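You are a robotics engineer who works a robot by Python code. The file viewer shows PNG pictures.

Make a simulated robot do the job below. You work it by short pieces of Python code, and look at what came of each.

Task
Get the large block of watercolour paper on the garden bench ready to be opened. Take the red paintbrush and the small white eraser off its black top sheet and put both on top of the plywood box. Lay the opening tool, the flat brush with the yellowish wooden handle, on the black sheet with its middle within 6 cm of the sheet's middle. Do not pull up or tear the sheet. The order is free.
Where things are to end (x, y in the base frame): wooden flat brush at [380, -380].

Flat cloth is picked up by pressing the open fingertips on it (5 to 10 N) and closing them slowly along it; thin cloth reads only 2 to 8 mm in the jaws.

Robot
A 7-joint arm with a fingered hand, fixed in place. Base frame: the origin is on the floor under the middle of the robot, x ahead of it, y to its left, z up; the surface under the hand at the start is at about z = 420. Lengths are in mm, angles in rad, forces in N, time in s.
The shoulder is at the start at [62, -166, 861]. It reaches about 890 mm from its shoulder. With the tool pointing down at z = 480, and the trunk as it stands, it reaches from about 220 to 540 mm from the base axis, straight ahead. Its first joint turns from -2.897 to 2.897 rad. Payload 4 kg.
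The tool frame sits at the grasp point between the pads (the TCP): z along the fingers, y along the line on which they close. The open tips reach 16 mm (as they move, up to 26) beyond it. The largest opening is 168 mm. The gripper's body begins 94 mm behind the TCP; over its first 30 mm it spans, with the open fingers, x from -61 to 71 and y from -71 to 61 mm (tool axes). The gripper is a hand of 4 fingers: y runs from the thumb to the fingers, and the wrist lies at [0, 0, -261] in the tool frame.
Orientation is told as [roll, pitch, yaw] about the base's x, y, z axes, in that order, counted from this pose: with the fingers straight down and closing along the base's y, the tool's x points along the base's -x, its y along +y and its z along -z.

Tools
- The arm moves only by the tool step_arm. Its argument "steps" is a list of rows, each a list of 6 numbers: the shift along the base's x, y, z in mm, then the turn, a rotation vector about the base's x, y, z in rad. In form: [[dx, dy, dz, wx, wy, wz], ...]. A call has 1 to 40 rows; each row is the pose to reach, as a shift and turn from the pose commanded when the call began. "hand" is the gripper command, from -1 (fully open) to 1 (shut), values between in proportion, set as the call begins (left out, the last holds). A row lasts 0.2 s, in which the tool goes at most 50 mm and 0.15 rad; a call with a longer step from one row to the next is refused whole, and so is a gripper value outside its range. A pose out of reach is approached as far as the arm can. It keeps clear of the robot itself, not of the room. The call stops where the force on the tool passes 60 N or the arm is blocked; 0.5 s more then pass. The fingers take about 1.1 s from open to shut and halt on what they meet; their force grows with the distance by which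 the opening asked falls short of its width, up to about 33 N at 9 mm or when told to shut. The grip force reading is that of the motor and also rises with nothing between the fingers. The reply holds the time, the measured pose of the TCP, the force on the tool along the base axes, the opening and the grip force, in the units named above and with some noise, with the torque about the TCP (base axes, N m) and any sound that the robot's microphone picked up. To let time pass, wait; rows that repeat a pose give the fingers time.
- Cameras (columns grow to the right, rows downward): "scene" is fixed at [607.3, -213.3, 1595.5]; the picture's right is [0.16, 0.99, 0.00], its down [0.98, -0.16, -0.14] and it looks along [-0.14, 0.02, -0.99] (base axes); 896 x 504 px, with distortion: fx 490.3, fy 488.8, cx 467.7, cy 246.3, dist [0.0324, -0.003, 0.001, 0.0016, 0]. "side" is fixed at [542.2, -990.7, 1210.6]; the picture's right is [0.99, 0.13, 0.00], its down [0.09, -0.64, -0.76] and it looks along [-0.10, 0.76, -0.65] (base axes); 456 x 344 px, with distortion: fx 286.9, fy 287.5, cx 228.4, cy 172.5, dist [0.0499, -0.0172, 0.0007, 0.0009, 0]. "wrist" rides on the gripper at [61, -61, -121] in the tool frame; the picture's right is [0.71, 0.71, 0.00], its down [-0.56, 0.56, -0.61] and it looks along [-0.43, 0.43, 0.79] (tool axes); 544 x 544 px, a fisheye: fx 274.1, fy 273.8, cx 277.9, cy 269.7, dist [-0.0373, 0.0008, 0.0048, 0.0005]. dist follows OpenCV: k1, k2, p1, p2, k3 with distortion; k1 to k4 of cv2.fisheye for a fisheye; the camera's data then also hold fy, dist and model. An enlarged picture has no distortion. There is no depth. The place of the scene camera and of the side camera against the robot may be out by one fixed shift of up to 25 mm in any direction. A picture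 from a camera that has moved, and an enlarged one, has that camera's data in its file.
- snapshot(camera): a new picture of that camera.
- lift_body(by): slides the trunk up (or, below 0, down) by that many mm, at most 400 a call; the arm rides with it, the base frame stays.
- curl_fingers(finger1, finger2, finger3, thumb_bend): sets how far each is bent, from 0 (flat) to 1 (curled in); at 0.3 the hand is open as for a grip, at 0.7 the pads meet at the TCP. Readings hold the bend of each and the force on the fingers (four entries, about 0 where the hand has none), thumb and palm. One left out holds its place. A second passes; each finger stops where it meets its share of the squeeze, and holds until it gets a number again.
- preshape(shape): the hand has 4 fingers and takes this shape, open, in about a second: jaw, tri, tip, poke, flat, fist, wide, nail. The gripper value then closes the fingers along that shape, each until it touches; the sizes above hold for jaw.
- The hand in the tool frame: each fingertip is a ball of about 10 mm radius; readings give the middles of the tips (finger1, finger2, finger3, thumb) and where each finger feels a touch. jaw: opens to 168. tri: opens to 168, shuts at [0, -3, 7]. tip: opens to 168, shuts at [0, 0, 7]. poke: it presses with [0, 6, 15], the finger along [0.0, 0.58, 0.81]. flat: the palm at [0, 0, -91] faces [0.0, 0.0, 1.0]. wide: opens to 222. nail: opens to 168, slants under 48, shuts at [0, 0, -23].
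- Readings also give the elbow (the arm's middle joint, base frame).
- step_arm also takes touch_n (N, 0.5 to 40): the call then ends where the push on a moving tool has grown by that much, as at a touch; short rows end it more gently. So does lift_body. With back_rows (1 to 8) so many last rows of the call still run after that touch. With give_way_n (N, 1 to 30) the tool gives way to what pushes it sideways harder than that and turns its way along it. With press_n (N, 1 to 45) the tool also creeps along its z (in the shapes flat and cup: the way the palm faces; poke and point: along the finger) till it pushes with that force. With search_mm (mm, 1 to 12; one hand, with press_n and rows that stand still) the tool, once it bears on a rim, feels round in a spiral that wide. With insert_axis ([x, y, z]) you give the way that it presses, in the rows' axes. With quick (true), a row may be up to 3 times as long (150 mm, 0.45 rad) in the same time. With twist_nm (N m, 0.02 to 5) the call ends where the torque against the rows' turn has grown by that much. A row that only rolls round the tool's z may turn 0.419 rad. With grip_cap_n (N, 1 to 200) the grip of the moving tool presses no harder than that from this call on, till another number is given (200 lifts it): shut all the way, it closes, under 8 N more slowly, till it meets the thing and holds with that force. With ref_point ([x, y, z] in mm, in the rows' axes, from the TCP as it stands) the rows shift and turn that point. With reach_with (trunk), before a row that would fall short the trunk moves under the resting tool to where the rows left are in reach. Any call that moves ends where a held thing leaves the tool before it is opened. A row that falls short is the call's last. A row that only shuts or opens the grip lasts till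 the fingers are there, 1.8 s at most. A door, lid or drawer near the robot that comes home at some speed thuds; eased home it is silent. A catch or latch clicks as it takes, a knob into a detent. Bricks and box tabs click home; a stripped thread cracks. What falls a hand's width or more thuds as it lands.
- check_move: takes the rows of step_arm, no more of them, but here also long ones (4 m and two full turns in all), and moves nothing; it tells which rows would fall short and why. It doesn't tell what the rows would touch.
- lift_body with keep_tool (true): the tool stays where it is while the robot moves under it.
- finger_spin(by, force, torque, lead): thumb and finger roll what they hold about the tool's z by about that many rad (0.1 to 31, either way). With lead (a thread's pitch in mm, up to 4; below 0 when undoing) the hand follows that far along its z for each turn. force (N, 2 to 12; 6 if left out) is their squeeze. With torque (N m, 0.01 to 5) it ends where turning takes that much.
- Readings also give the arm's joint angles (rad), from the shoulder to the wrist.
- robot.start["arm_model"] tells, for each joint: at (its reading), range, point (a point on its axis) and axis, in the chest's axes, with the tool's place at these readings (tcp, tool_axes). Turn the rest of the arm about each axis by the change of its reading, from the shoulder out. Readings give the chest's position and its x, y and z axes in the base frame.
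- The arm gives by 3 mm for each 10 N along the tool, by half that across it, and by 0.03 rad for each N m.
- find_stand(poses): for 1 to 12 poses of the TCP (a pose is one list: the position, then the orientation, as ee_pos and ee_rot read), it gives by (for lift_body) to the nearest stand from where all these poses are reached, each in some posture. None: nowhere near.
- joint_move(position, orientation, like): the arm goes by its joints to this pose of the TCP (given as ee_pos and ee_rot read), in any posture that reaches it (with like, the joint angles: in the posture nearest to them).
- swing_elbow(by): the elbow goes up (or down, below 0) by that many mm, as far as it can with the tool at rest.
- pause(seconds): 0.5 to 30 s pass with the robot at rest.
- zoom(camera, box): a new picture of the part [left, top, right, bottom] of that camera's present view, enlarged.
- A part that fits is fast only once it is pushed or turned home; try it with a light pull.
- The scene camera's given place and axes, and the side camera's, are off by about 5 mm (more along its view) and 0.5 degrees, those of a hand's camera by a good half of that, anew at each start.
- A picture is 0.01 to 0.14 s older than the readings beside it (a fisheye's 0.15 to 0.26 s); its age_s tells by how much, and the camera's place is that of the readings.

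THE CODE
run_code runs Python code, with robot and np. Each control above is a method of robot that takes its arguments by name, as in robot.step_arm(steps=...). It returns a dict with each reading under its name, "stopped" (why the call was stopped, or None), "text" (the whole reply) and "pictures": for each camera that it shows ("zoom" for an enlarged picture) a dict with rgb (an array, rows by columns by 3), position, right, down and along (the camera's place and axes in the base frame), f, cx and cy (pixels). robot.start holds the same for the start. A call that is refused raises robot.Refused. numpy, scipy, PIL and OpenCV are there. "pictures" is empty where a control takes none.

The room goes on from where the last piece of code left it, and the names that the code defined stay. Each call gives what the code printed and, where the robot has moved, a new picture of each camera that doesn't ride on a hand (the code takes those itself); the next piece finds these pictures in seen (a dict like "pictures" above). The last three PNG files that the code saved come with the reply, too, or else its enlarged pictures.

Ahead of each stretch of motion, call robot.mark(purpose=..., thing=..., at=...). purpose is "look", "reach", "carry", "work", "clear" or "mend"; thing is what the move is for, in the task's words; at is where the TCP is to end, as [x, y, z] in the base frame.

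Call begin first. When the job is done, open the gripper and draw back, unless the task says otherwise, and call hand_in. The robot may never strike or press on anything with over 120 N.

Request:
begin()

```text
The code runs in /workdir/runs/start0.
time_s: 0.0
ee_pos: [261.8, -344.7, 839.6]
ee_rot: [0.001, 0.001, -0.001]
ft_force: [0.1, 0.8, -0.3]
moment: [-0.01, -0.02, 0.0]
finger_gap: 168.1
grasp_force: 0.1
shape: jaw
bend: [0.3, 0.3, 0.3, 0.3]
finger forces: [0.1, 0.0, 0.0, 0.0, 0.0, 0.0]
fingertips: [[93.3, 1.2, 6.7], [-0.5, 93.1, 7.2], [-93.0, 0.5, 6.9], [0.3, -93.0, 6.4]]
joint angles: [1.557, -0.827, -0.14, 2.211, 0.0, 1.07, -2.3]
elbow: [63.1, -161.7, 1203.9]
trunk travel left (down, up): [-425.0, 165.0]
chest position: [-1.0, -1.3, 940.8]
chest axes: [[1.0, 0.0, 0.0], [0.0, 1.0, 0.0001], [0.0, -0.0001, 1.0]]
at 0 s; pictures: scene, side
```

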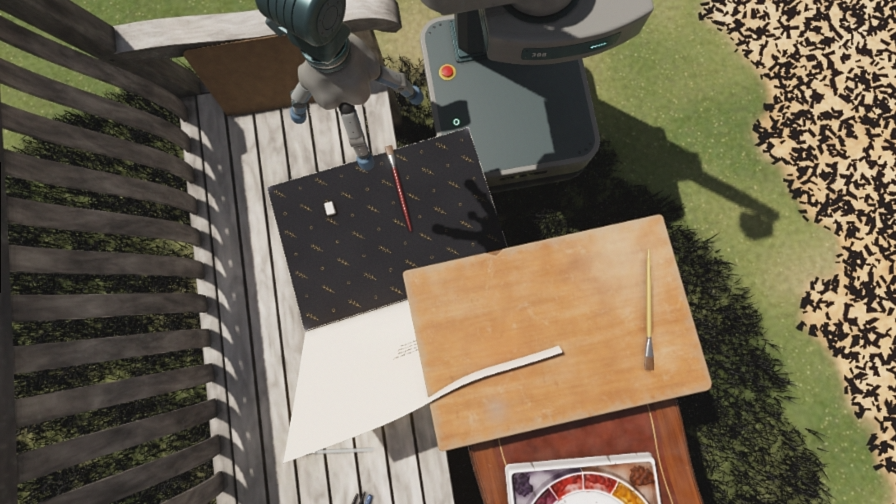

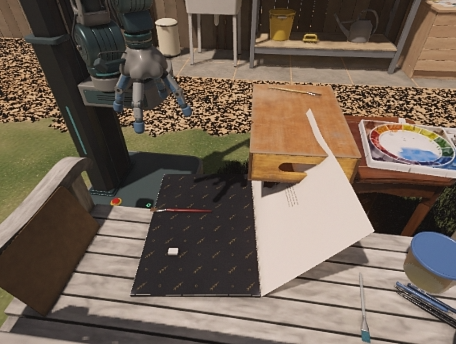

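```python
import numpy as np, cv2, pickle
from PIL import Image
print(robot.start.keys())
for k,v in robot.start.items():
    if k not in('pictures','text'): print(k,v)
for c,p in robot.start['pictures'].items():
    print(c,{k:(v if k!='rgb' else v.shape) for k,v in p.items()})
def save(p,name,scale=1):
    im=Image.fromarray(p['rgb'])
    if scale!=1: im=im.resize((int(im.width*scale),int(im.height*scale)),Image.LANCZOS)
    im.save(name)
Z={}
def zoom(cam,box,name):
    r=robot.zoom(camera=cam,box=box); p=r['pictures']['zoom']; Z[name]=p; save(p,name+'.png')
    print(name,{k:(v if k!='rgb' else v.shape) for k,v in p.items()})
    return p
zoom('scene',[250,110,530,340],'z1')
zoom('scene',[580,230,720,390],'z2')
r=robot.snapshot(camera='wrist'); W0=r['pictures']['wrist']; save(W0,'w0.png',1.5)
print({k:(v if k!='rgb' else v.shape) for k,v in W0.items()})
```

```text
dict_keys(['stopped', 'text', 'time_s', 'ee_pos', 'ee_rot', 'ft_force', 'moment', 'finger_gap', 'grasp_force', 'shape', 'bend', 'finger forces', 'fingertips', 'joint angles', 'elbow', 'trunk travel left (down, up)', 'chest position', 'chest axes', 'pictures', 'arm_model'])
stopped None
time_s 0.0
ee_pos [261.8, -344.7, 839.6]
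ee_rot [0.001, 0.001, -0.001]
ft_force [0.1, 0.8, -0.3]
moment [-0.01, -0.02, 0.0]
finger_gap 168.1
grasp_force 0.1
shape jaw
bend [0.3, 0.3, 0.3, 0.3]
finger forces [0.1, 0.0, 0.0, 0.0, 0.0, 0.0]
fingertips [[93.3, 1.2, 6.7], [-0.5, 93.1, 7.2], [-93.0, 0.5, 6.9], [0.3, -93.0, 6.4]]
joint angles [1.557, -0.827, -0.14, 2.211, 0.0, 1.07, -2.3]
elbow [63.1, -161.7, 1203.9]
trunk travel left (down, up) [-425.0, 165.0]
chest position [-1.0, -1.3, 940.8]
chest axes [[1.0, 0.0, 0.0], [0.0, 1.0, 0.0001], [0.0, -0.0001, 1.0]]
arm_model {'at': [1.55666, -0.82781, -0.13998, 2.21081, 0.0, 1.07076, -2.29965], 'range': [[-2.86234, 2.86234], [-2.35619, 2.35619], [-1.46608, 2.05949], [0.03491, 2.56563], [-1.46608, 1.46608], [-2.00713, 2.00713], [-3.00197, 3.00197]], 'point': [[60.0, 0.1, -159.7], [62.4, -165.9, -79.7], [62.4, -165.9, 0.1], [61.6, -165.2, 264.8], [213.0, -300.4, 194.9], [262.0, -344.1, 159.0], [262.0, -344.1, 89.0]], 'axis': [[0.0, -0.0001, -1.0], [0.0, -0.0001, -1.0], [0.666, 0.7459, -0.0001], [0.666, 0.7459, -0.0001], [-0.3577, 0.3193, -0.8776], [0.666, 0.746, 0.0], [0.0, -0.0001, -1.0]], 'slides': [False, False, False, False, False, False, False], 'tcp': [262.0, -344.1, -101.8], 'tool_axes': [[-1.0, -0.0001, 0.0], [-0.0001, 1.0, -0.0001], [0.0, -0.0001, -1.0]]}
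scene {'position': array([ 607.3, -213.3, 1595.5]), 'right': array([0.1635, 0.9865, 0.    ]), 'down': array([ 0.9763, -0.1618, -0.144 ]), 'along': array([-0.1421,  0.0236, -0.9896]), 'f': 490.3, 'cx': 467.7, 'cy': 246.3, 'fy': 488.8, 'dist': array([ 0.0324, -0.003 ,  0.001 ,  0.0016,  0.    ]), 'model': 'radial', 'age_s': 0.058, 'rgb': (504, 896, 3)}
wrist {'position': array([ 201.7, -405.9,  961.5]), 'right': array([-7.078e-01,  7.064e-01,  1.000e-04]), 'down': array([0.5577, 0.5588, 0.6137]), 'along': array([ 0.4334,  0.4344, -0.7895]), 'f': 274.1, 'cx': 277.9, 'cy': 269.7, 'fy': 273.8, 'dist': array([-0.0373,  0.0008,  0.0048,  0.0005]), 'model': 'fisheye', 'age_s': 0.211, 'rgb': (544, 544, 3)}
side {'position': array([ 542.2, -990.7, 1210.6]), 'right': array([0.9913, 0.1316, 0.    ]), 'down': array([ 0.0851, -0.6413, -0.7625]), 'along': array([-0.1003,  0.7559, -0.6469]), 'f': 286.9, 'cx': 228.4, 'cy': 172.5, 'fy': 287.5, 'dist': array([ 0.0499, -0.0172,  0.0007,  0.0009,  0.    ]), 'model': 'radial', 'age_s': 0.077, 'rgb': (344, 456, 3)}
z1 {'position': array([ 607.3, -213.3, 1595.5]), 'right': array([0.1635, 0.9865, 0.    ]), 'down': array([ 0.9763, -0.1618, -0.144 ]), 'along': array([-0.1421,  0.0236, -0.9896]), 'f': 1076.8, 'cx': 617.7, 'cy': 299.7, 'age_s': 0.058, 'rgb': (506, 896, 3)}
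z2 {'position': array([ 607.3, -213.3, 1595.5]), 'right': array([0.1635, 0.9865, 0.    ]), 'down': array([ 0.9763, -0.1618, -0.144 ]), 'along': array([-0.1421,  0.0236, -0.9896]), 'f': 1553.2, 'cx': -124.3, 'cy': 51.7, 'age_s': 0.058, 'rgb': (506, 896, 3)}
{'position': array([ 201.7, -405.9,  961.5]), 'right': array([-7.078e-01,  7.064e-01,  1.000e-04]), 'down': array([0.5577, 0.5588, 0.6137]), 'along': array([ 0.4334,  0.4344, -0.7895]), 'f': 274.1, 'cx': 277.9, 'cy': 269.7, 'fy': 273.8, 'dist': array([-0.0373,  0.0008,  0.0048,  0.0005]), 'model': 'fisheye', 'age_s': 0.211, 'rgb': (544, 544, 3)}
at 0 s; pictures: z1.png, z2.png, w0.png
```

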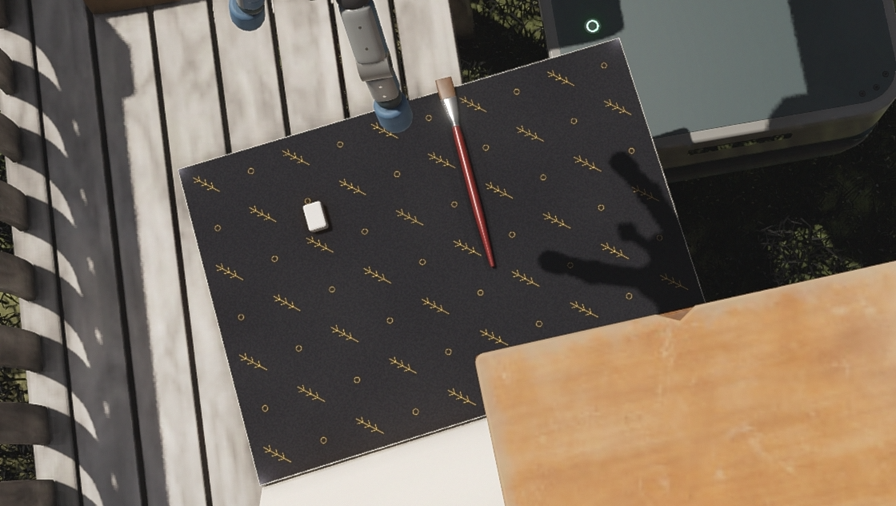

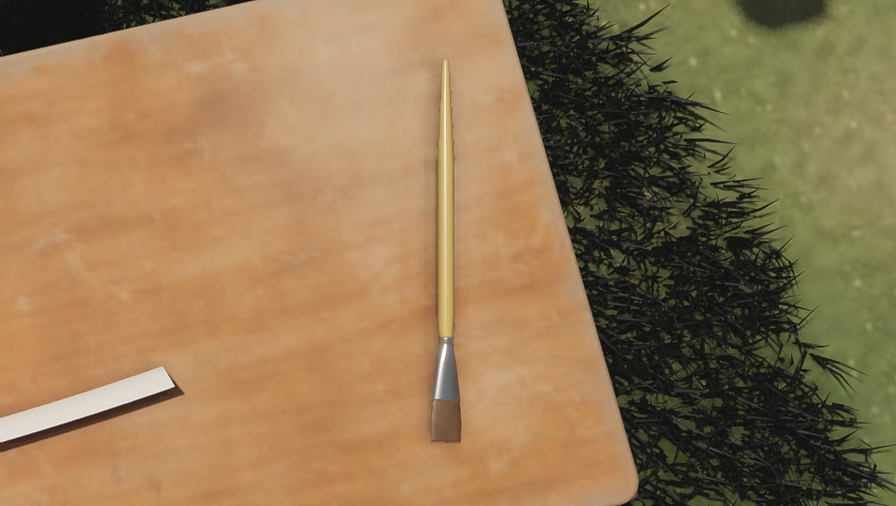

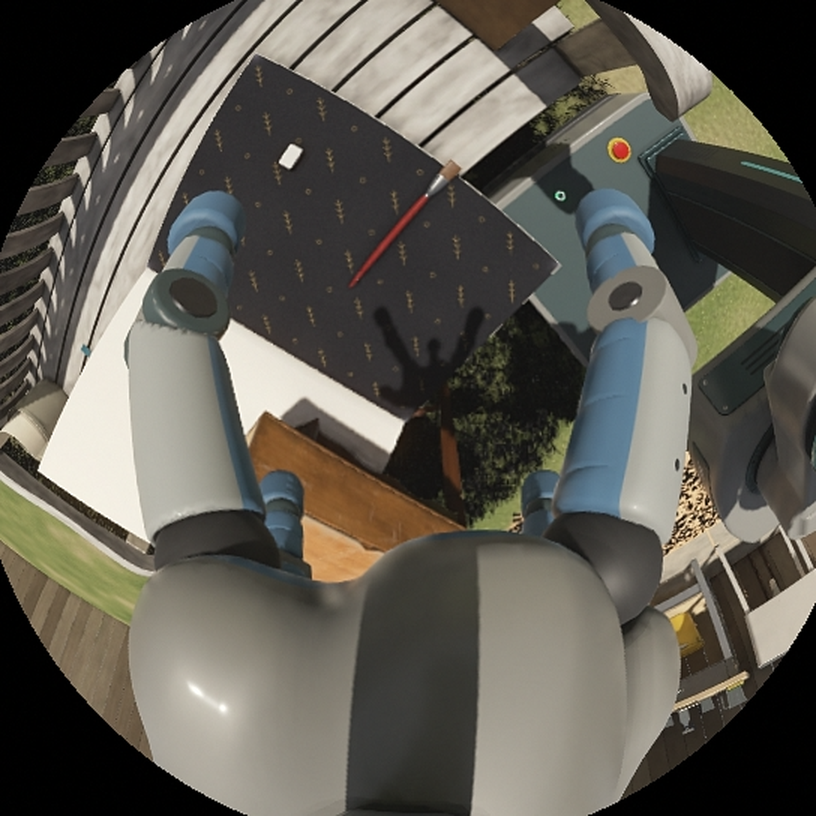

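```python
zoom('side',[120,160,280,310],'s1')
zoom('side',[230,70,390,200],'s2')
zoom('scene',[380,190,730,470],'z3')
```

```text
s1 {'position': array([ 542.2, -990.7, 1210.6]), 'right': array([0.9913, 0.1316, 0.    ]), 'down': array([ 0.0851, -0.6413, -0.7625]), 'along': array([-0.1003,  0.7559, -0.6469]), 'f': 671.9, 'cx': 293.9, 'cy': 29.0, 'age_s': 0.077, 'rgb': (347, 456, 3)}
s2 {'position': array([ 542.2, -990.7, 1210.6]), 'right': array([0.9913, 0.1316, 0.    ]), 'down': array([ 0.0851, -0.6413, -0.7625]), 'along': array([-0.1003,  0.7559, -0.6469]), 'f': 770.3, 'cx': 12.2, 'cy': 273.1, 'age_s': 0.077, 'rgb': (347, 456, 3)}
z3 {'position': array([ 607.3, -213.3, 1595.5]), 'right': array([0.1635, 0.9865, 0.    ]), 'down': array([ 0.9763, -0.1618, -0.144 ]), 'along': array([-0.1421,  0.0236, -0.9896]), 'f': 888.5, 'cx': 292.4, 'cy': 102.2, 'age_s': 0.058, 'rgb': (506, 896, 3)}
at 0 s; pictures: s1.png, s2.png, z3.png
```

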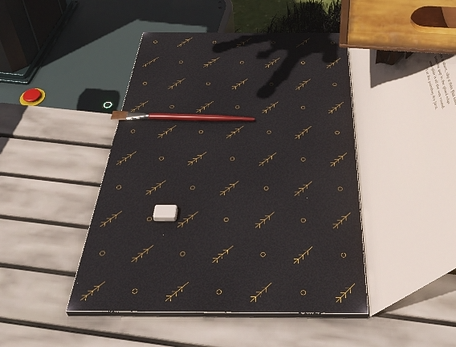

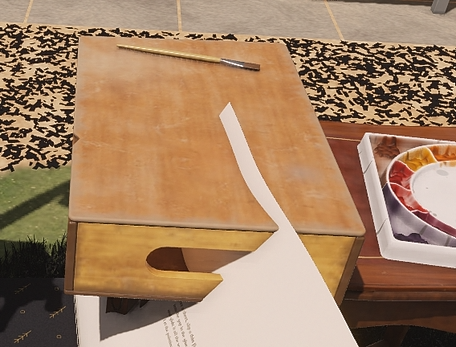

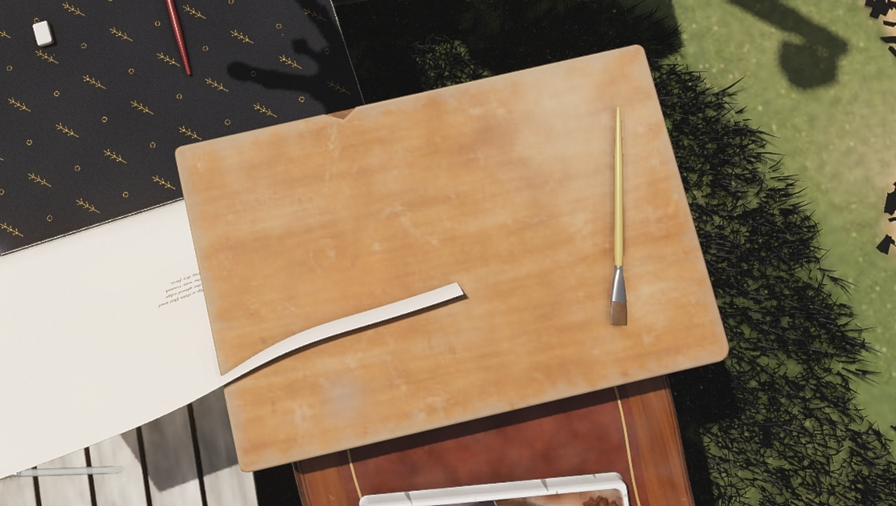

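```python
def ray(p,u,v):
    m=p.get('model')
    if 'dist' in p and m=='fisheye':
        K=np.array([[p['f'],0,p['cx']],[0,p['fy'],p['cy']],[0,0,1.]])
        xd=(u-p['cx'])/p['f']; yd=(v-p['cy'])/p['fy']; td=np.hypot(xd,yd); k=p['dist']; t=td
        for i in range(30):
            t=td/(1+k[0]*t**2+k[1]*t**4+k[2]*t**6+k[3]*t**8)
        s=np.sin(t)/max(td,1e-9); c=np.array([xd*s,yd*s,np.cos(t)])
    elif 'dist' in p:
        K=np.array([[p['f'],0,p['cx']],[0,p['fy'],p['cy']],[0,0,1.]])
        x,y=cv2.undistortPoints(np.array([[[u,v]]],float),K,np.array(p['dist']))[0,0]; c=np.array([x,y,1])
    else:
        c=np.array([(u-p['cx'])/p['f'],(v-p['cy'])/p.get('fy',p['f']),1])
    d=c[0]*p['right']+c[1]*p['down']+c[2]*p['along']
    return np.array(p['position'],float),d/np.linalg.norm(d)
def proj(p,X):
    d=np.array(X,float)-p['position']; c=np.array([d@p['right'],d@p['down'],d@p['along']])
    if 'dist' in p and p.get('model')=='fisheye':
        r=np.hypot(c[0],c[1]); t=np.arctan2(r,c[2]); k=p['dist']; td=t*(1+k[0]*t**2+k[1]*t**4+k[2]*t**6+k[3]*t**8)
        return np.array([p['cx']+p['f']*td*c[0]/r,p['cy']+p['fy']*td*c[1]/r])
    elif 'dist' in p:
        K=np.array([[p['f'],0,p['cx']],[0,p['fy'],p['cy']],[0,0,1.]])
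        return cv2.projectPoints(c.reshape(1,3),np.zeros(3),np.zeros(3),K,np.array(p['dist']))[0][0,0]
    return np.array([p['cx']+p['f']*c[0]/c[2],p['cy']+p.get('fy',p['f'])*c[1]/c[2]])
def onz(p,u,v,z):
    o,d=ray(p,u,v); return o+d*(z-o[2])/d[2]
def tri(*obs):
    A=np.zeros((3,3));b=np.zeros(3);rs=[ray(*o) for o in obs]
    for o,d in rs:
        M=np.eye(3)-np.outer(d,d);A+=M;b+=M@o
    X=np.linalg.solve(A,b)
    return X,[float(np.linalg.norm(np.cross(X-o,d))) for o,d in rs]
np.set_printoptions(precision=1,suppress=True)
zoom('scene',[300,135,450,240],'z4')
zoom('side',[145,195,221,265],'s3')
r=robot.zoom(camera='wrist',box=[150,40,330,220]); p=r['pictures']['zoom']; Z['w1']=p; save(p,'w1.png',1.5); print({k:(v if k!='rgb' else v.shape) for k,v in p.items()})
save(Z['s3'],'s3.png',2)
```

```text
z4 {'position': array([ 607.3, -213.3, 1595.5]), 'right': array([0.2, 1. , 0. ]), 'down': array([ 1. , -0.2, -0.1]), 'along': array([-0.1,  0. , -1. ]), 'f': 2355.0, 'cx': 892.5, 'cy': 535.7, 'age_s': 0.058, 'rgb': (506, 896, 3)}
s3 {'position': array([ 542.2, -990.7, 1210.6]), 'right': array([1. , 0.1, 0. ]), 'down': array([ 0.1, -0.6, -0.8]), 'along': array([-0.1,  0.8, -0.6]), 'f': 1433.0, 'cx': 453.9, 'cy': -111.9, 'age_s': 0.077, 'rgb': (347, 456, 3)}
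{'position': array([ 201.7, -405.9,  961.5]), 'right': array([-0.7,  0.7,  0. ]), 'down': array([0.6, 0.6, 0.6]), 'along': array([ 0.4,  0.4, -0.8]), 'f': 473.9, 'cx': 383.7, 'cy': 631.5, 'age_s': 0.211, 'rgb': (544, 544, 3)}
at 0 s; pictures: z4.png, w1.png, s3.png
```

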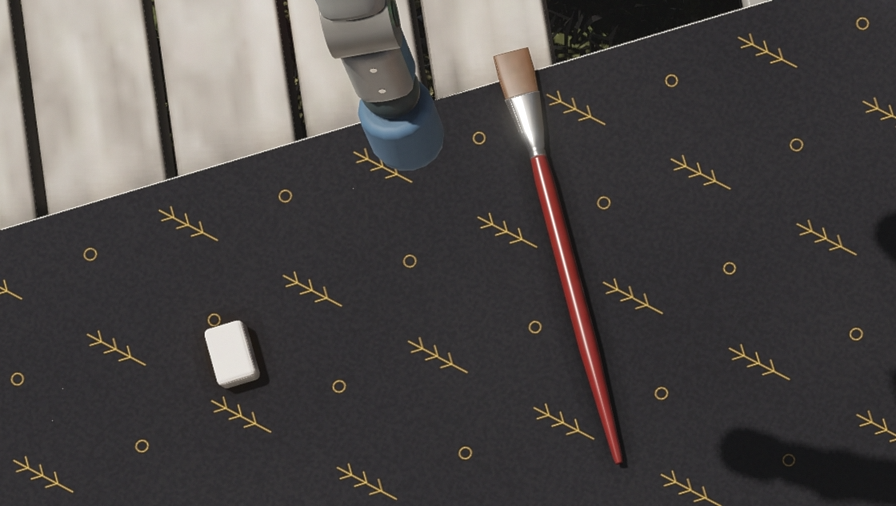

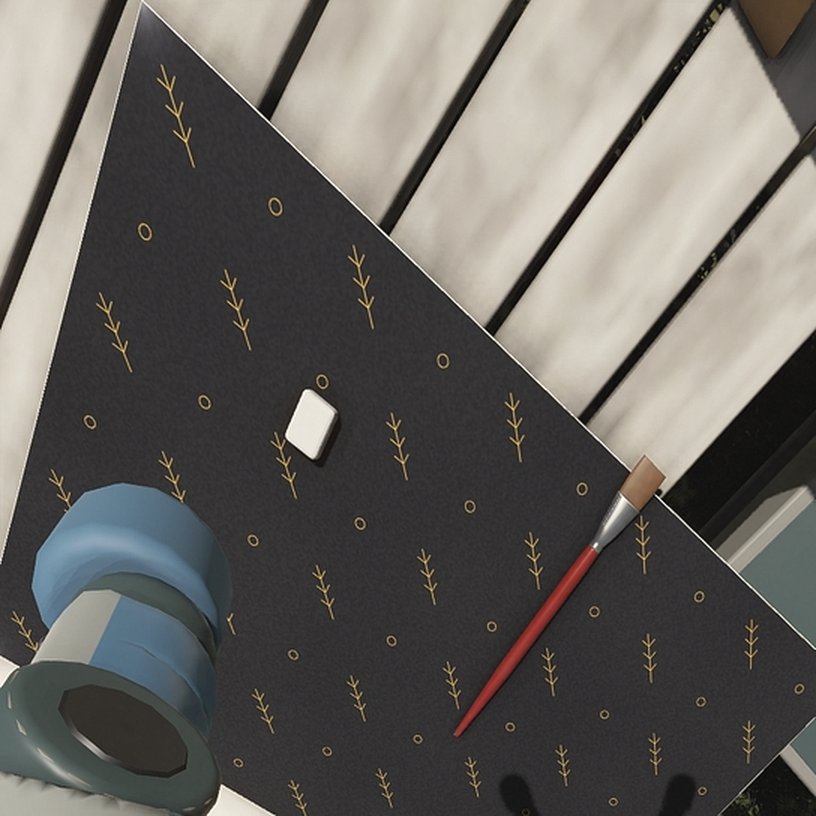

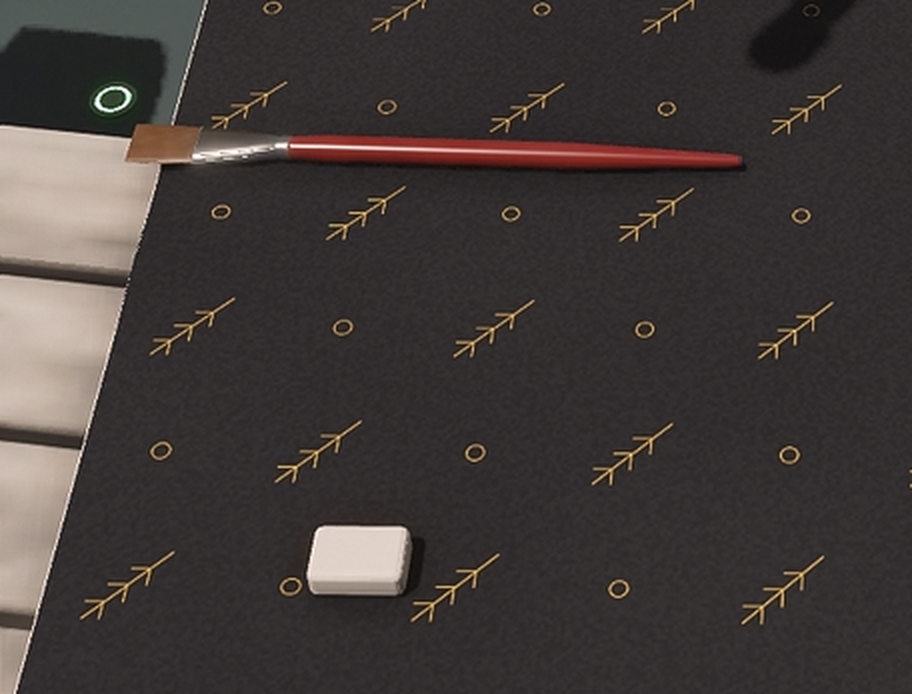

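```python
def sc(p,s): return ((p[0]+.5)/s-.5,(p[1]+.5)/s-.5)
C=[((214,319),(290,586),(322,381)),((285,196),(161,451),(443,361)),((339,386),(475,453),(360,523)),((409,261),(343,327),(470,507)),((479,138),(221,212),(582,489)),((535,327),(511,214),(491,626)),((465,453),(645,329),(391,640)),((604,203),(387,107),(594,611)),((661,393),(667,108),(510,727))]
for a,b,c in C:
    A=(Z['z4'],*a);B=(Z['s3'],*sc(b,2));Cc=(Z['w1'],*sc(c,1.5))
    print(tri(A,B),tri(A,Cc),tri(B,Cc))
print('red tip',tri((Z['z4'],619,463),(Z['s3'],*sc((743,161),2))))
print('red ferr',tri((Z['z4'],539,156),(Z['s3'],*sc((289,147),2))))
print('red end',tri((Z['z4'],511,51),(Z['s3'],*sc((130,143),2))))
print('y tip',tri((Z['z2'],446,60),(Z['s2'],117,46)))
print('y ferr',tri((Z['z2'],446,337),(Z['s2'],220,60)))
print('y end',tri((Z['z2'],446,441),(Z['s2'],260,67)))
for a,b in [((176,148),(69,220)),((243,471),(365,235)),((643,44),(79,36)),((729,357),(285,42)),((458,283),(229,102))]:
    print('box',tri((Z['z3'],*a),(Z['s2'],*b)))
for a,b in [((180,171),(67,311)),((262,485),(369,313)),((619,38),(143,33))]:
    print('sheet',tri((Z['z1'],*a),(Z['s1'],*b)))
```

```text
(array([ 280.6, -503.3,  442. ]), [2.8424567219827326, 2.842456721982668]) (array([ 290.6, -498. ,  486.9]), [5.510842428503771, 5.510842428503798]) (array([ 292.9, -511.7,  458.7]), [4.467066177513456, 4.467066177513464])
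(array([ 223.9, -459.8,  442.6]), [3.2513693968868496, 3.2513693968867914]) (array([ 238.3, -456.5,  492.5]), [6.9280157784637115, 6.928015778463883]) (array([ 238.5, -469.7,  459.9]), [4.734988727956574, 4.734988727956601])
(array([ 324.9, -446.1,  441.1]), [3.093388760188761, 3.0933887601887964]) (array([ 331.9, -446.3,  477.8]), [7.3101317654491895, 7.310131765449102]) (array([ 335.7, -457.1,  459.3]), [3.3906075407085314, 3.390607540708644])
(array([ 267.8, -402.6,  442.6]), [3.563139638533103, 3.5631396385331855]) (array([ 278.2, -404.8,  481.6]), [8.534756975846626, 8.534756975846724]) (array([ 281.1, -415.2,  461.4]), [3.709580932152794, 3.7095809321526483])
(array([ 210.7, -358.8,  442.9]), [3.9732067315263215, 3.9732067315263784]) (array([ 224.5, -363.9,  481.3]), [10.542908152204378, 10.542908152204372]) (array([ 226.8, -374.3,  463.5]), [3.818752736849098, 3.81875273684907])
(array([ 311.8, -345.2,  441.3]), [3.780132519458399, 3.78013251945852]) (array([ 319.7, -351.6,  471.9]), [10.401998921580939, 10.401998921580883]) (array([ 323.8, -361.8,  462.7]), [2.4816339530465563, 2.481633953046562])
(array([ 369.1, -388.8,  440.9]), [3.3763721101137847, 3.3763721101136683]) (array([ 374.1, -393.2,  470.4]), [8.925126655280966, 8.92512665528097]) (array([ 378.4, -402.9,  460.5]), [2.2032947817507544, 2.203294781750713])
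(array([ 254.5, -301.5,  442. ]), [4.140067758697354, 4.140067758697296]) (array([ 264.9, -309.9,  470. ]), [11.828336591505773, 11.828336591505657]) (array([ 269.2, -321. ,  464.9]), [2.5071194598195747, 2.507119459819581])
(array([ 355.9, -288. ,  441.3]), [4.193867331013578, 4.193867331013612]) (array([ 361.9, -296.7,  465.7]), [11.259628102554545, 11.259628102554514]) (array([ 366.3, -307.3,  463.1]), [1.445655850047696, 1.4456558500478593])
red tip (array([ 388.6, -313.6,  445.5]), [4.392862144943533, 4.392862144943594])
red ferr (array([ 226.8, -329.8,  447.3]), [4.292479634423467, 4.292479634423511])
red end (array([ 170. , -335.8,  447.8]), [4.234083285852289, 4.234083285852319])
y tip (array([546.4, 125.6, 722.1]), [6.84591517861405, 6.845915178613995])
y ferr (array([696.6,  91.7, 723.6]), [5.901918990063873, 5.90191899006388])
y end (array([752.1,  80.3, 721.3]), [6.224428969193781, 6.224428969193918])
box (array([ 511. , -314.1,  714.5]), [3.6485187968516533, 3.648518796851572])
box (array([ 824.7, -297. ,  711.8]), [3.40063240513469, 3.400632405134772])
box (array([487.2, 165.3, 717.7]), [6.551735747537182, 6.551735747537063])
box (array([799.9, 178.9, 718.6]), [6.96186515502975, 6.96186515502989])
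box (array([690. , -67.9, 739.6]), [9.685990456012808, 9.68599045601286])
sheet (array([ 222.5, -638.3,  440.4]), [1.4900251869338847, 1.4900251869340595])
sheet (array([ 577.3, -591. ,  435.5]), [2.110136168949402, 2.1101361689495985])
sheet (array([ 154.9, -135.4,  441.1]), [5.7719497934913475, 5.771949793491359])
at 0 s; pictures: none, as the robot has not moved
```

```python
zoom('scene',[270,60,440,180],'z5')
zoom('side',[100,75,205,150],'s4')
R0=np.diag([-1,1,-1.])
tips=[np.array(robot.start['ee_pos'])+R0@np.array(t) for t in robot.start['fingertips']]
def draw(p,pts,name,scale=1,r=4):
    im=cv2.resize(p['rgb'],None,fx=scale,fy=scale,interpolation=cv2.INTER_CUBIC).copy()
    for i,X in enumerate(pts):
        u=(proj(p,X)+.5)*scale-.5
        cv2.circle(im,(int(round(u[0])),int(round(u[1]))),r,(0,255,0),1)
        cv2.putText(im,str(i),(int(u[0])+6,int(u[1])),0,0.4,(0,255,0),1)
    Image.fromarray(im).save(name)
draw(Z['z5'],tips,'a.png',1.3);draw(Z['s4'],tips,'b.png',2.5);draw(W0,tips,'c.png',1.5)
print(tips)
```

```text
z5 {'position': array([ 607.3, -213.3, 1595.5]), 'right': array([0.2, 1. , 0. ]), 'down': array([ 1. , -0.2, -0.1]), 'along': array([-0.1,  0. , -1. ]), 'f': 2066.3, 'cx': 921.5, 'cy': 784.8, 'age_s': 0.058, 'rgb': (506, 896, 3)}
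s4 {'position': array([ 542.2, -990.7, 1210.6]), 'right': array([1. , 0.1, 0. ]), 'down': array([ 0.1, -0.6, -0.8]), 'along': array([-0.1,  0.8, -0.6]), 'f': 1257.5, 'cx': 558.2, 'cy': 434.3, 'age_s': 0.077, 'rgb': (347, 456, 3)}
[array([ 168.5, -343.5,  832.9]), array([ 262.3, -251.6,  832.4]), array([ 354.8, -344.2,  832.7]), array([ 261.5, -437.7,  833.2])]
at 0 s; pictures: a.png, b.png, c.png
```

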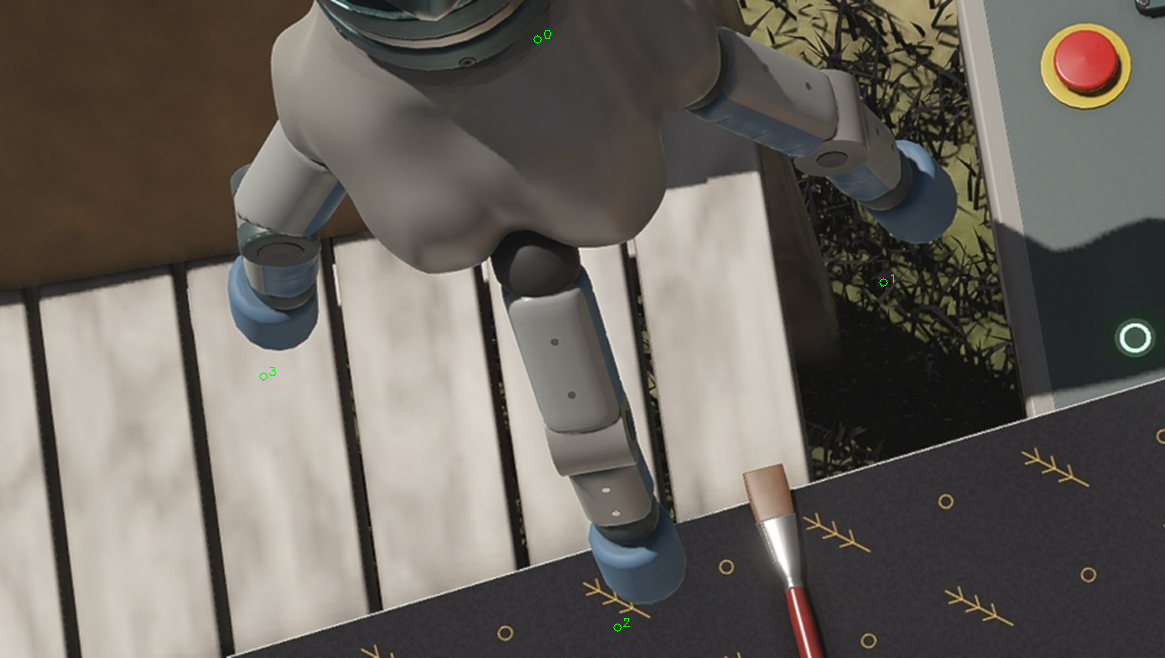

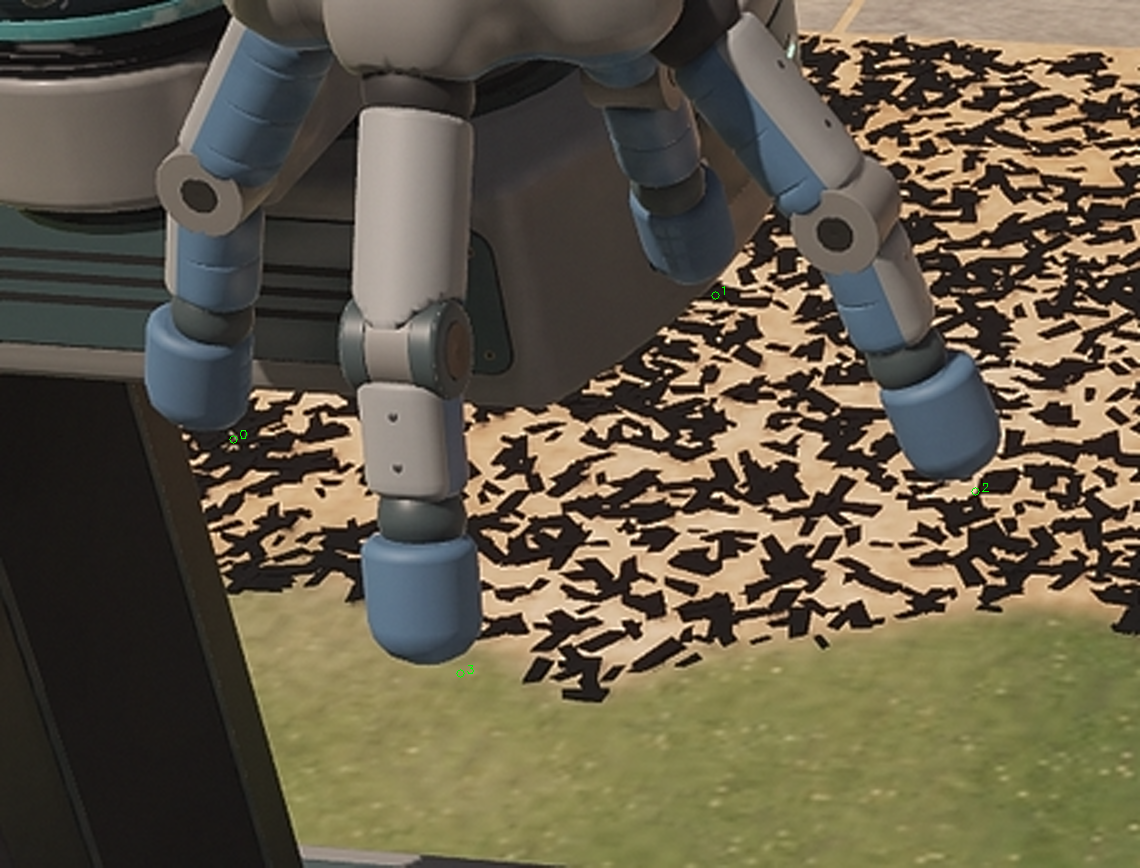

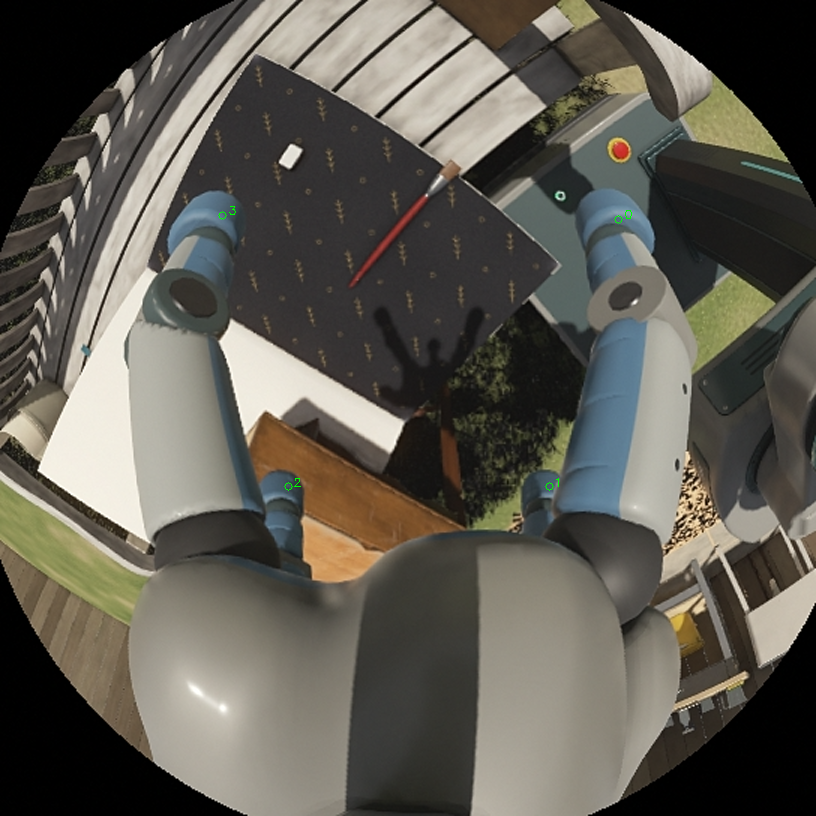

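```python
from scipy.optimize import least_squares
from scipy.spatial.transform import Rotation as Rot
def cam_of(p):
    pos=np.array(p['position'])
    if np.linalg.norm(pos-[607.3,-213.3,1595.5])<1: return 'scene'
    if np.linalg.norm(pos-[542.2,-990.7,1210.6])<1: return 'side'
    return 'wrist'
def corr(p,x):
    c=cam_of(p); q=dict(p)
    if c=='scene': dp=x[0:3]+x[3:6]; R=Rot.from_rotvec(x[6:9]).as_matrix()
    elif c=='side': dp=x[0:3]+x[9:12]; R=Rot.from_rotvec(x[12:15]).as_matrix()
    else:
        B=np.array([p['right'],p['down'],p['along']]).T
        dp=B@x[15:18]; R=Rot.from_rotvec(B@x[18:21]).as_matrix()
    q['position']=np.array(p['position'])+dp
    for k in('right','down','along'): q[k]=R@np.array(p[k])
    return q
Z['W0']=W0
# free points: list of (obs list, plane flag)
PTS=[]
for a,b,c in C: PTS.append(([('z4',a),('s3',sc(b,2)),('w1',sc(c,1.5))],1))
PTS.append(([('z1',(180,171)),('s1',(67,311)),('w1',sc((142,2),1.5))],1))
PTS.append(([('z1',(619,38)),('s1',(143,33)),('W0',sc((558,265),1.5))],1))
PTS.append(([('z1',(262,485)),('s1',(369,313))],1))
PTS.append(([('z4',(619,463)),('s3',sc((743,161),2)),('w1',sc((456,736),1.5))],0))
PTS.append(([('z4',(539,156)),('s3',sc((289,147),2)),('w1',sc((595,547),1.5))],0))
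PTS.append(([('z2',(446,60)),('s2',(117,46))],0))
PTS.append(([('z2',(446,337)),('s2',(220,60))],0))
PTS.append(([('z2',(446,441)),('s2',(260,67))],0))
PTS.append(([('z5',sc((1134,338),1.3)),('s3',sc((113,99),2)),('W0',sc((560,196),1.5))],0))
KN=[(tips[0],[('s4',sc((198,372),2.5)),('W0',sc((615,224),1.5))]),
    (tips[1],[('s4',sc((683,228),2.5)),('z5',sc((912,192),1.3)),('W0',sc((543,490),1.5))]),
    (tips[2],[('s4',sc((942,420),2.5)),('z5',sc((638,558),1.3)),('W0',sc((281,490),1.5))]),
    (tips[3],[('s4',sc((421,600),2.5)),('z5',sc((273,303),1.3)),('W0',sc((207,226),1.5))])]
EXTRA=[]
def solve():
    X0=[tri(*[(Z[n],*u) for n,u in o])[0] for o,f in PTS]
    def res(x):
        cs={}
        def cc(n):
            if n not in cs: cs[n]=corr(Z[n],x)
            return cs[n]
        r=[x[0:3]/14,x[3:6]/4,x[6:9]/0.006,x[9:12]/4,x[12:15]/0.006,x[15:18]/2,x[18:21]/0.004,[x[21]/3]]
        P=x[25:].reshape(-1,3)
        for (o,f),X in zip(PTS,P):
            for n,u in o:
                r.append((proj(cc(n),X)-u)/(1.0))
            if f: r.append([(X[2]-(x[22]+x[23]*(X[0]-380)+x[24]*(X[1]+380)))/0.5])
        r.append(x[23:25]/0.01)
        for X,o in KN:
            for n,u in o:
                p=cc(n); D=np.linalg.norm(X-p['position'])
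                r.append((proj(p,X+[0,0,x[21]])-u)/(p['f']*1.5/D))
        for e in EXTRA: r.append(e(x,P))
        return np.concatenate([np.ravel(a) for a in r])
    x0=np.concatenate([np.zeros(22),[440,0,0],np.ravel(X0)])
    s=least_squares(res,x0,x_scale='jac')
    cov=np.linalg.inv(s.jac.T@s.jac); sd=np.sqrt(np.diag(cov))
    return s,sd
s,sd=solve(); XC=s.x
print('cost',s.cost,len(s.fun)); 
with np.printoptions(precision=4):
    print(XC[:25]); print(sd[:25])
print(np.c_[XC[25:].reshape(-1,3),sd[25:].reshape(-1,3)])
print(s.fun)
```

```text
cost 16.682996112706583 158
[  9.8511  -8.518  -16.8043   0.5772  -3.3848  -2.6098  -0.0042  -0.0053
  -0.0093   0.2268   2.6895   1.238    0.0036  -0.0012   0.0038   2.5104
  -1.5284  -0.7156   0.0029   0.0017   0.0007   1.3597 437.1194   0.0004
   0.0022]
[3.5732 3.6102 4.6938 3.1201 3.3317 3.198  0.0032 0.0031 0.0027 3.1196
 3.3494 3.1681 0.0036 0.0032 0.0027 0.907  1.259  1.4762 0.0028 0.0029
 0.0028 1.7991 3.4889 0.005  0.0044]
[[ 295.8 -513.5  436.9    1.3    1.3    3.5]
 [ 239.7 -470.2  436.9    1.3    1.3    3.6]
 [ 339.8 -457.4  436.9    1.3    1.3    3.5]
 [ 283.4 -413.9  437.1    1.2    1.2    3.5]
 [ 226.9 -370.5  437.1    1.3    1.3    3.6]
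 [ 327.2 -357.7  437.1    1.3    1.3    3.5]
 [ 383.7 -401.1  437.1    1.4    1.3    3.5]
 [ 270.6 -314.2  437.1    1.2    1.3    3.6]
 [ 370.9 -301.4  437.4    1.3    1.4    3.6]
 [ 237.7 -647.4  436.4    1.5    1.8    3.6]
 [ 173.7 -150.5  437.5    1.7    2.2    3.9]
 [ 588.4 -601.5  436.6    2.3    1.9    3.6]
 [ 403.  -326.8  442.3    1.4    1.3    3.6]
 [ 242.9 -341.9  441.7    1.3    1.3    3.7]
 [ 558.9  105.1  716.9    2.     3.3    3.6]
 [ 706.8   70.2  720.     2.7    3.1    3.6]
 [ 760.9   58.5  718.4    3.     3.1    3.7]
 [  83.5 -169.2  262.7    2.4    2.5    5.8]]
[ 0.7 -0.6 -1.2  0.1 -0.8 -0.7 -0.7 -0.9 -1.5  0.1  0.7  0.3  0.6 -0.2
  0.6  1.3 -0.8 -0.4  0.7  0.4  0.2  0.5  0.3  0.2 -0.   0.1  0.1 -0.4
  0.2  0.4  0.2 -0.1 -0.2 -0.3 -0.5  0.   0.1 -0.1  0.2 -0.  -0.2 -0.2
 -0.   0.6  0.   0.   0.2 -0.4 -0.7  0.2  0.1  0.1 -0.1 -0.1 -0.2 -0.2
  0.  -0.2 -0.1  0.3  0.   0.2  0.  -0.   0.  -0.3  0.3  0.3  0.   0.1
  0.1 -0.3 -0.3  0.2 -0.  -0.   0.4 -0.2  0.2 -0.2  0.2  0.3 -0.1 -0.2
  0.1 -1.2 -0.7 -0.3 -0.2 -0.   0.6 -0.2 -0.8  0.5  0.3 -0.6  1.5  0.3
 -0.2 -0.4 -0.2  0.3 -0.4 -0.2  0.3  0.3 -0.5 -0.3 -0.4 -0.5 -0.1  0.2
 -0.4  0.   0.2  0.3  0.   0.1 -0.4 -0.1 -0.  -0.1  0.2  0.   0.   0.1
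 -0.3 -0.  -0.1  0.1 -0.1  0.   0.3  0.3  0.   0.2 -0.2 -0.4 -0.5  0.
  0.4  0.7 -1.1  1.4  0.2  0.7 -0.   0.4  0.  -0.9  0.4  0.7 -0.3 -0.5
 -0.1 -0.5  1.5 -0.7]
at 0 s; pictures: none, as the robot has not moved
```

```python
def Cz(n): return corr(Z[n],XC)
zoom('scene',[310,190,350,228],'z6')
zoom('side',[160,240,188,263],'s5')
zoom('side',[255,75,330,105],'s6')
save(Z['s5'],'s5.png',2); save(Z['s6'],'s6.png',2)
for a,b in [((176,148),(69,220)),((243,471),(365,235)),((643,44),(79,36)),((729,357),(285,42)),((458,283),(229,102))]:
    print('box',tri((Cz('z3'),*a),(Cz('s2'),*b)))
```

```text
z6 {'position': array([ 607.3, -213.3, 1595.5]), 'right': array([0.2, 1. , 0. ]), 'down': array([ 1. , -0.2, -0.1]), 'along': array([-0.1,  0. , -1. ]), 'f': 6509.3, 'cx': 2273.3, 'cy': 749.7, 'age_s': 0.058, 'rgb': (506, 896, 3)}
s5 {'position': array([ 542.2, -990.7, 1210.6]), 'right': array([1. , 0.1, 0. ]), 'down': array([ 0.1, -0.6, -0.8]), 'along': array([-0.1,  0.8, -0.6]), 'f': 4368.6, 'cx': 1052.3, 'cy': -1020.2, 'age_s': 0.077, 'rgb': (347, 456, 3)}
s6 {'position': array([ 542.2, -990.7, 1210.6]), 'right': array([1. , 0.1, 0. ]), 'down': array([ 0.1, -0.6, -0.8]), 'along': array([-0.1,  0.8, -0.6]), 'f': 1762.2, 'cx': -162.3, 'cy': 675.8, 'age_s': 0.077, 'rgb': (347, 456, 3)}
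box (array([ 522.9, -327.2,  707.4]), [0.1640321041772086, 0.16403210417731476])
box (array([ 831.6, -312.3,  708.2]), [0.3831567748810045, 0.38315677488081856])
box (array([501. , 144.7, 712.1]), [0.28939423131228387, 0.28939423131232983])
box (array([808. , 154.1, 716.9]), [0.4407526852019551, 0.44075268520218513])
box (array([699.9, -85.9, 734.7]), [4.61824846106603, 4.61824846106585])
at 0 s; pictures: z6.png, s5.png, s6.png
```

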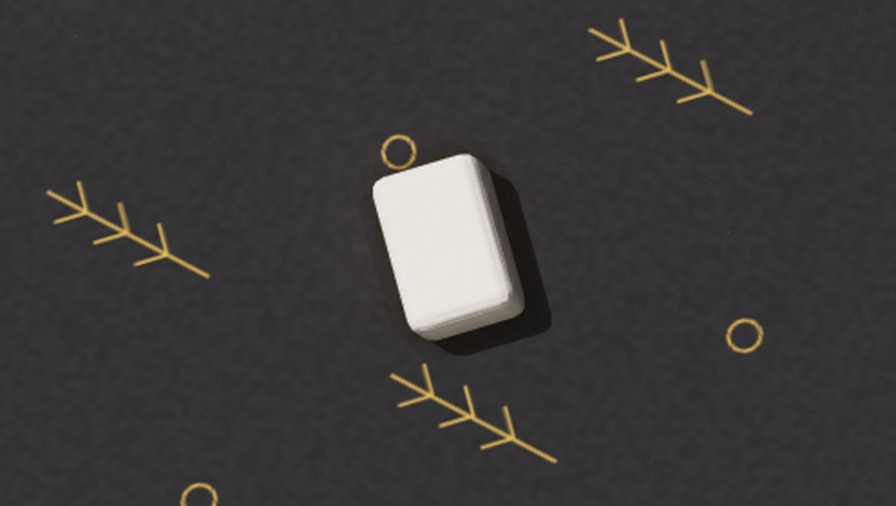

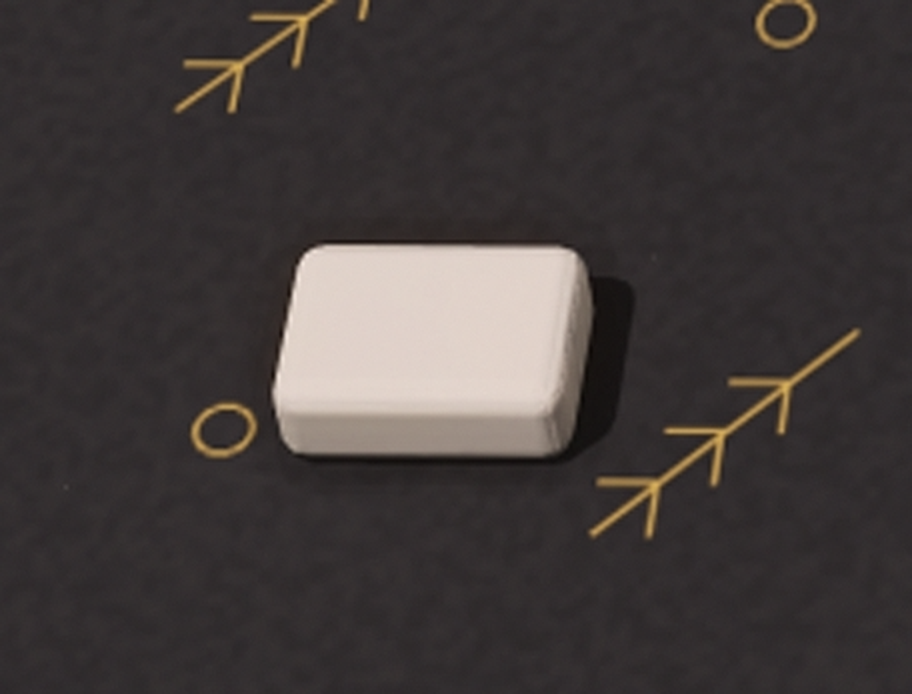

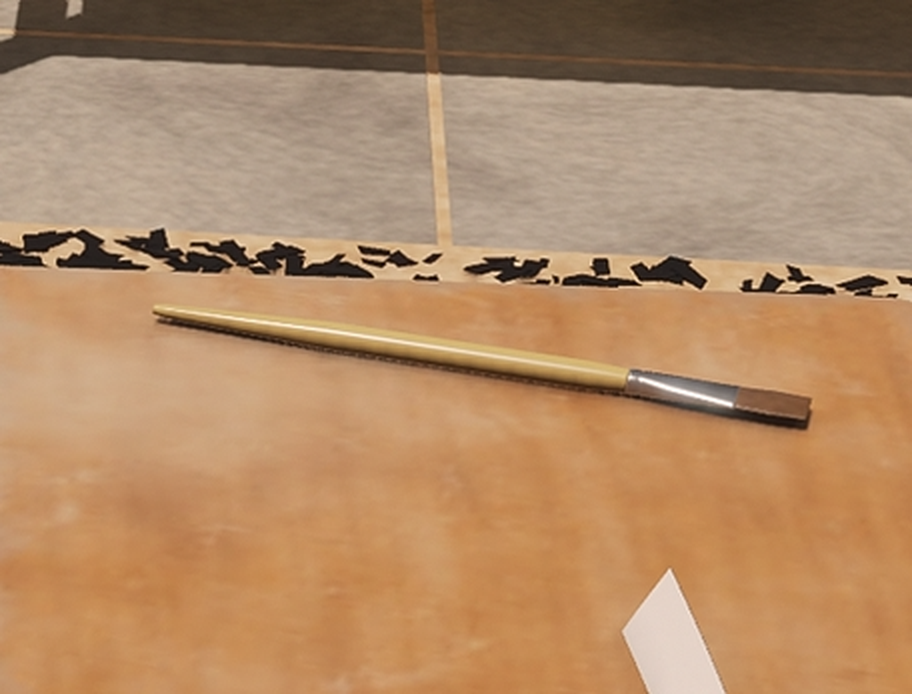

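```python
# eraser top face corners
for a,b in [((371,180),(272,405)),((411,333),(553,410)),((513,300),(583,243)),((473,150),(303,243))]:
    print('er',tri((Cz('z6'),*a),(Cz('s5'),*sc(b,2))), onz(Cz('z6'),*a,447))
print('er bottom',onz(Cz('s5'),*sc((285,456),2),437),onz(Cz('s5'),*sc((563,459),2),437))
for a,b in [((446,60),(153,311)),((446,337),(629,380)),((446,400),(737,399)),((446,441),(810,409))]:
    print('yb',tri((Cz('z2'),*a),(Cz('s6'),*sc(b,2))))
print('ybw',np.linalg.norm(onz(Cz('z2'),438,230,717)-onz(Cz('z2'),454,230,717)))
print('rbw',np.linalg.norm(onz(Cz('z4'),562,285,442)-onz(Cz('z4'),583,279,442)))
print('red',onz(Cz('z4'),619,463,442),onz(Cz('z4'),539,156,442),onz(Cz('z4'),511,51,442))
# overhead map
for n,pts,z in [('z3',[(176,148),(243,471),(643,44),(729,357),(222,376),(300,335),(460,290)],712)]:
    for a in pts: print(a,onz(Cz(n),*a,z))
print(robot.find_stand(poses=[[314,-508,440,0,0,0.1],[290,-337,440,0,0,0.1],[380,-380,440,0,0,0]]))
print(robot.find_stand(poses=[[660,80,715,0,0,-0.23],[600,-100,715,0,0,0]]))
print(robot.find_stand(poses=[[314,-508,440,0,0,0.1],[290,-337,440,0,0,0.1],[380,-380,440,0,0,0],[660,80,715,0,0,-0.23],[600,-100,715,0,0,0]]))
```

```text
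er (array([ 303.1, -516.5,  446.7]), [0.29747922258982473, 0.2974792225898589]) [ 302.9 -516.4  447. ]
er (array([ 331.4, -513.2,  446.7]), [0.06968711276693865, 0.0696871127670282]) [ 331.6 -513.1  447. ]
er (array([ 329.2, -494.3,  447.8]), [0.17614202188082284, 0.17614202188084171]) [ 328.8 -494.5  447. ]
er (array([ 300.9, -497.8,  447.2]), [0.18518210023959067, 0.18518210023959672]) [ 300.6 -497.8  447. ]
er bottom [ 303.3 -515.8  437. ] [ 331.  -512.4  437. ]
yb (array([558.8, 104.8, 717.6]), [0.06516022821731116, 0.06516022821726562])
yb (array([707.2,  70.5, 719. ]), [0.2624850607940528, 0.2624850607939425])
yb (array([739.9,  63.4, 718.1]), [0.11346401875104196, 0.11346401875113045])
yb (array([761.1,  58.4, 718.5]), [0.33268485950356674, 0.3326848595035263])
ybw 8.773258880739638
rbw 10.753846935944027
red [ 402.8 -326.8  442. ] [ 242.8 -341.8  442. ] [ 186.7 -347.3  442. ]
(176, 148) [ 523.2 -326.7  712. ]
(243, 471) [ 831. -312.  712.]
(643, 44) [501.2 144.7 712. ]
(729, 357) [808.6 156.4 712. ]
(222, 376) [ 743.4 -317.3  712. ]
(300, 335) [ 719.  -238.5  712. ]
(460, 290) [704.2 -81.  712. ]
{'stopped': None, 'text': 'by: 0.0', 'by': 0.0, 'pictures': {}}
{'stopped': None, 'text': 'by: None', 'by': None, 'pictures': {}}
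{'stopped': None, 'text': 'by: None', 'by': None, 'pictures': {}}
at 0 s; pictures: scene, side
```

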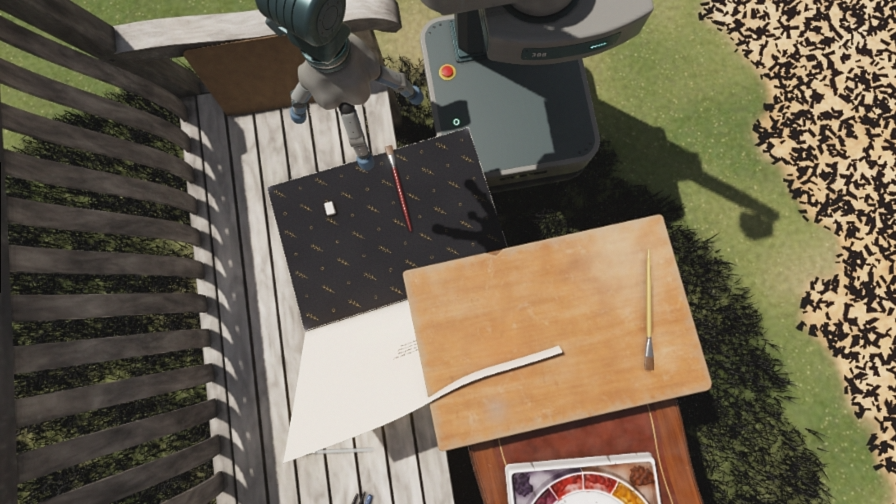

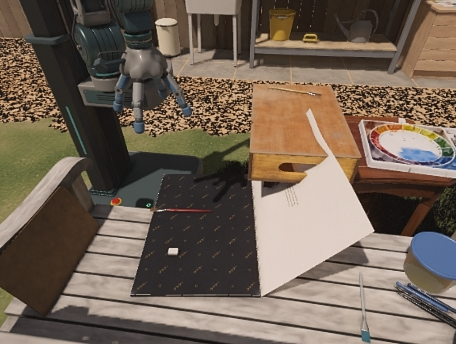

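```python
P0=np.array(robot.start['ee_pos'])
def chk(P,rv=(0,0,0),via=None):
    rows=[] if via is None else [list(np.array(v[:3])-P0)+list(v[3:]) for v in via]
    rows.append(list(np.array(P,float)-P0)+list(rv))
    r=robot.check_move(steps=[[float(a) for a in row] for row in rows]); return r
for P,rv in [([660,80,715],(0,0,-0.23)),([640,86,760],(0,0,-0.23)),([600,-100,715],(0,0,0)),([560,-200,715],(0,0,0)),([316,-505,440],(0,0,0.12)),([290,-337,440],(0,0,0.1))]:
    r=chk(P,rv); print(P,r['text'])
```

```text
[660, 80, 715] every row is in reach
fingertips at the last pose, as now bent (base frame): [[570.0, 102.0, 708.0], [681.0, 171.0, 708.0], [751.0, 59.0, 708.0], [639.0, -10.0, 708.0]]
[640, 86, 760] every row is in reach
fingertips at the last pose, as now bent (base frame): [[550.0, 108.0, 753.0], [661.0, 177.0, 753.0], [731.0, 65.0, 753.0], [619.0, -4.0, 753.0]]
[600, -100, 715] every row is in reach
fingertips at the last pose, as now bent (base frame): [[507.0, -100.0, 708.0], [600.0, -6.0, 708.0], [693.0, -99.0, 708.0], [600.0, -192.0, 708.0]]
[560, -200, 715] every row is in reach
fingertips at the last pose, as now bent (base frame): [[467.0, -200.0, 708.0], [560.0, -106.0, 708.0], [653.0, -199.0, 708.0], [560.0, -292.0, 708.0]]
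[316, -505, 440] every row is in reach
fingertips at the last pose, as now bent (base frame): [[224.0, -516.0, 433.0], [305.0, -412.0, 433.0], [408.0, -493.0, 433.0], [327.0, -597.0, 433.0]]
[290, -337, 440] every row is in reach
fingertips at the last pose, as now bent (base frame): [[198.0, -346.0, 433.0], [281.0, -244.0, 433.0], [383.0, -327.0, 433.0], [299.0, -429.0, 433.0]]
at 0 s; pictures: scene, side
```

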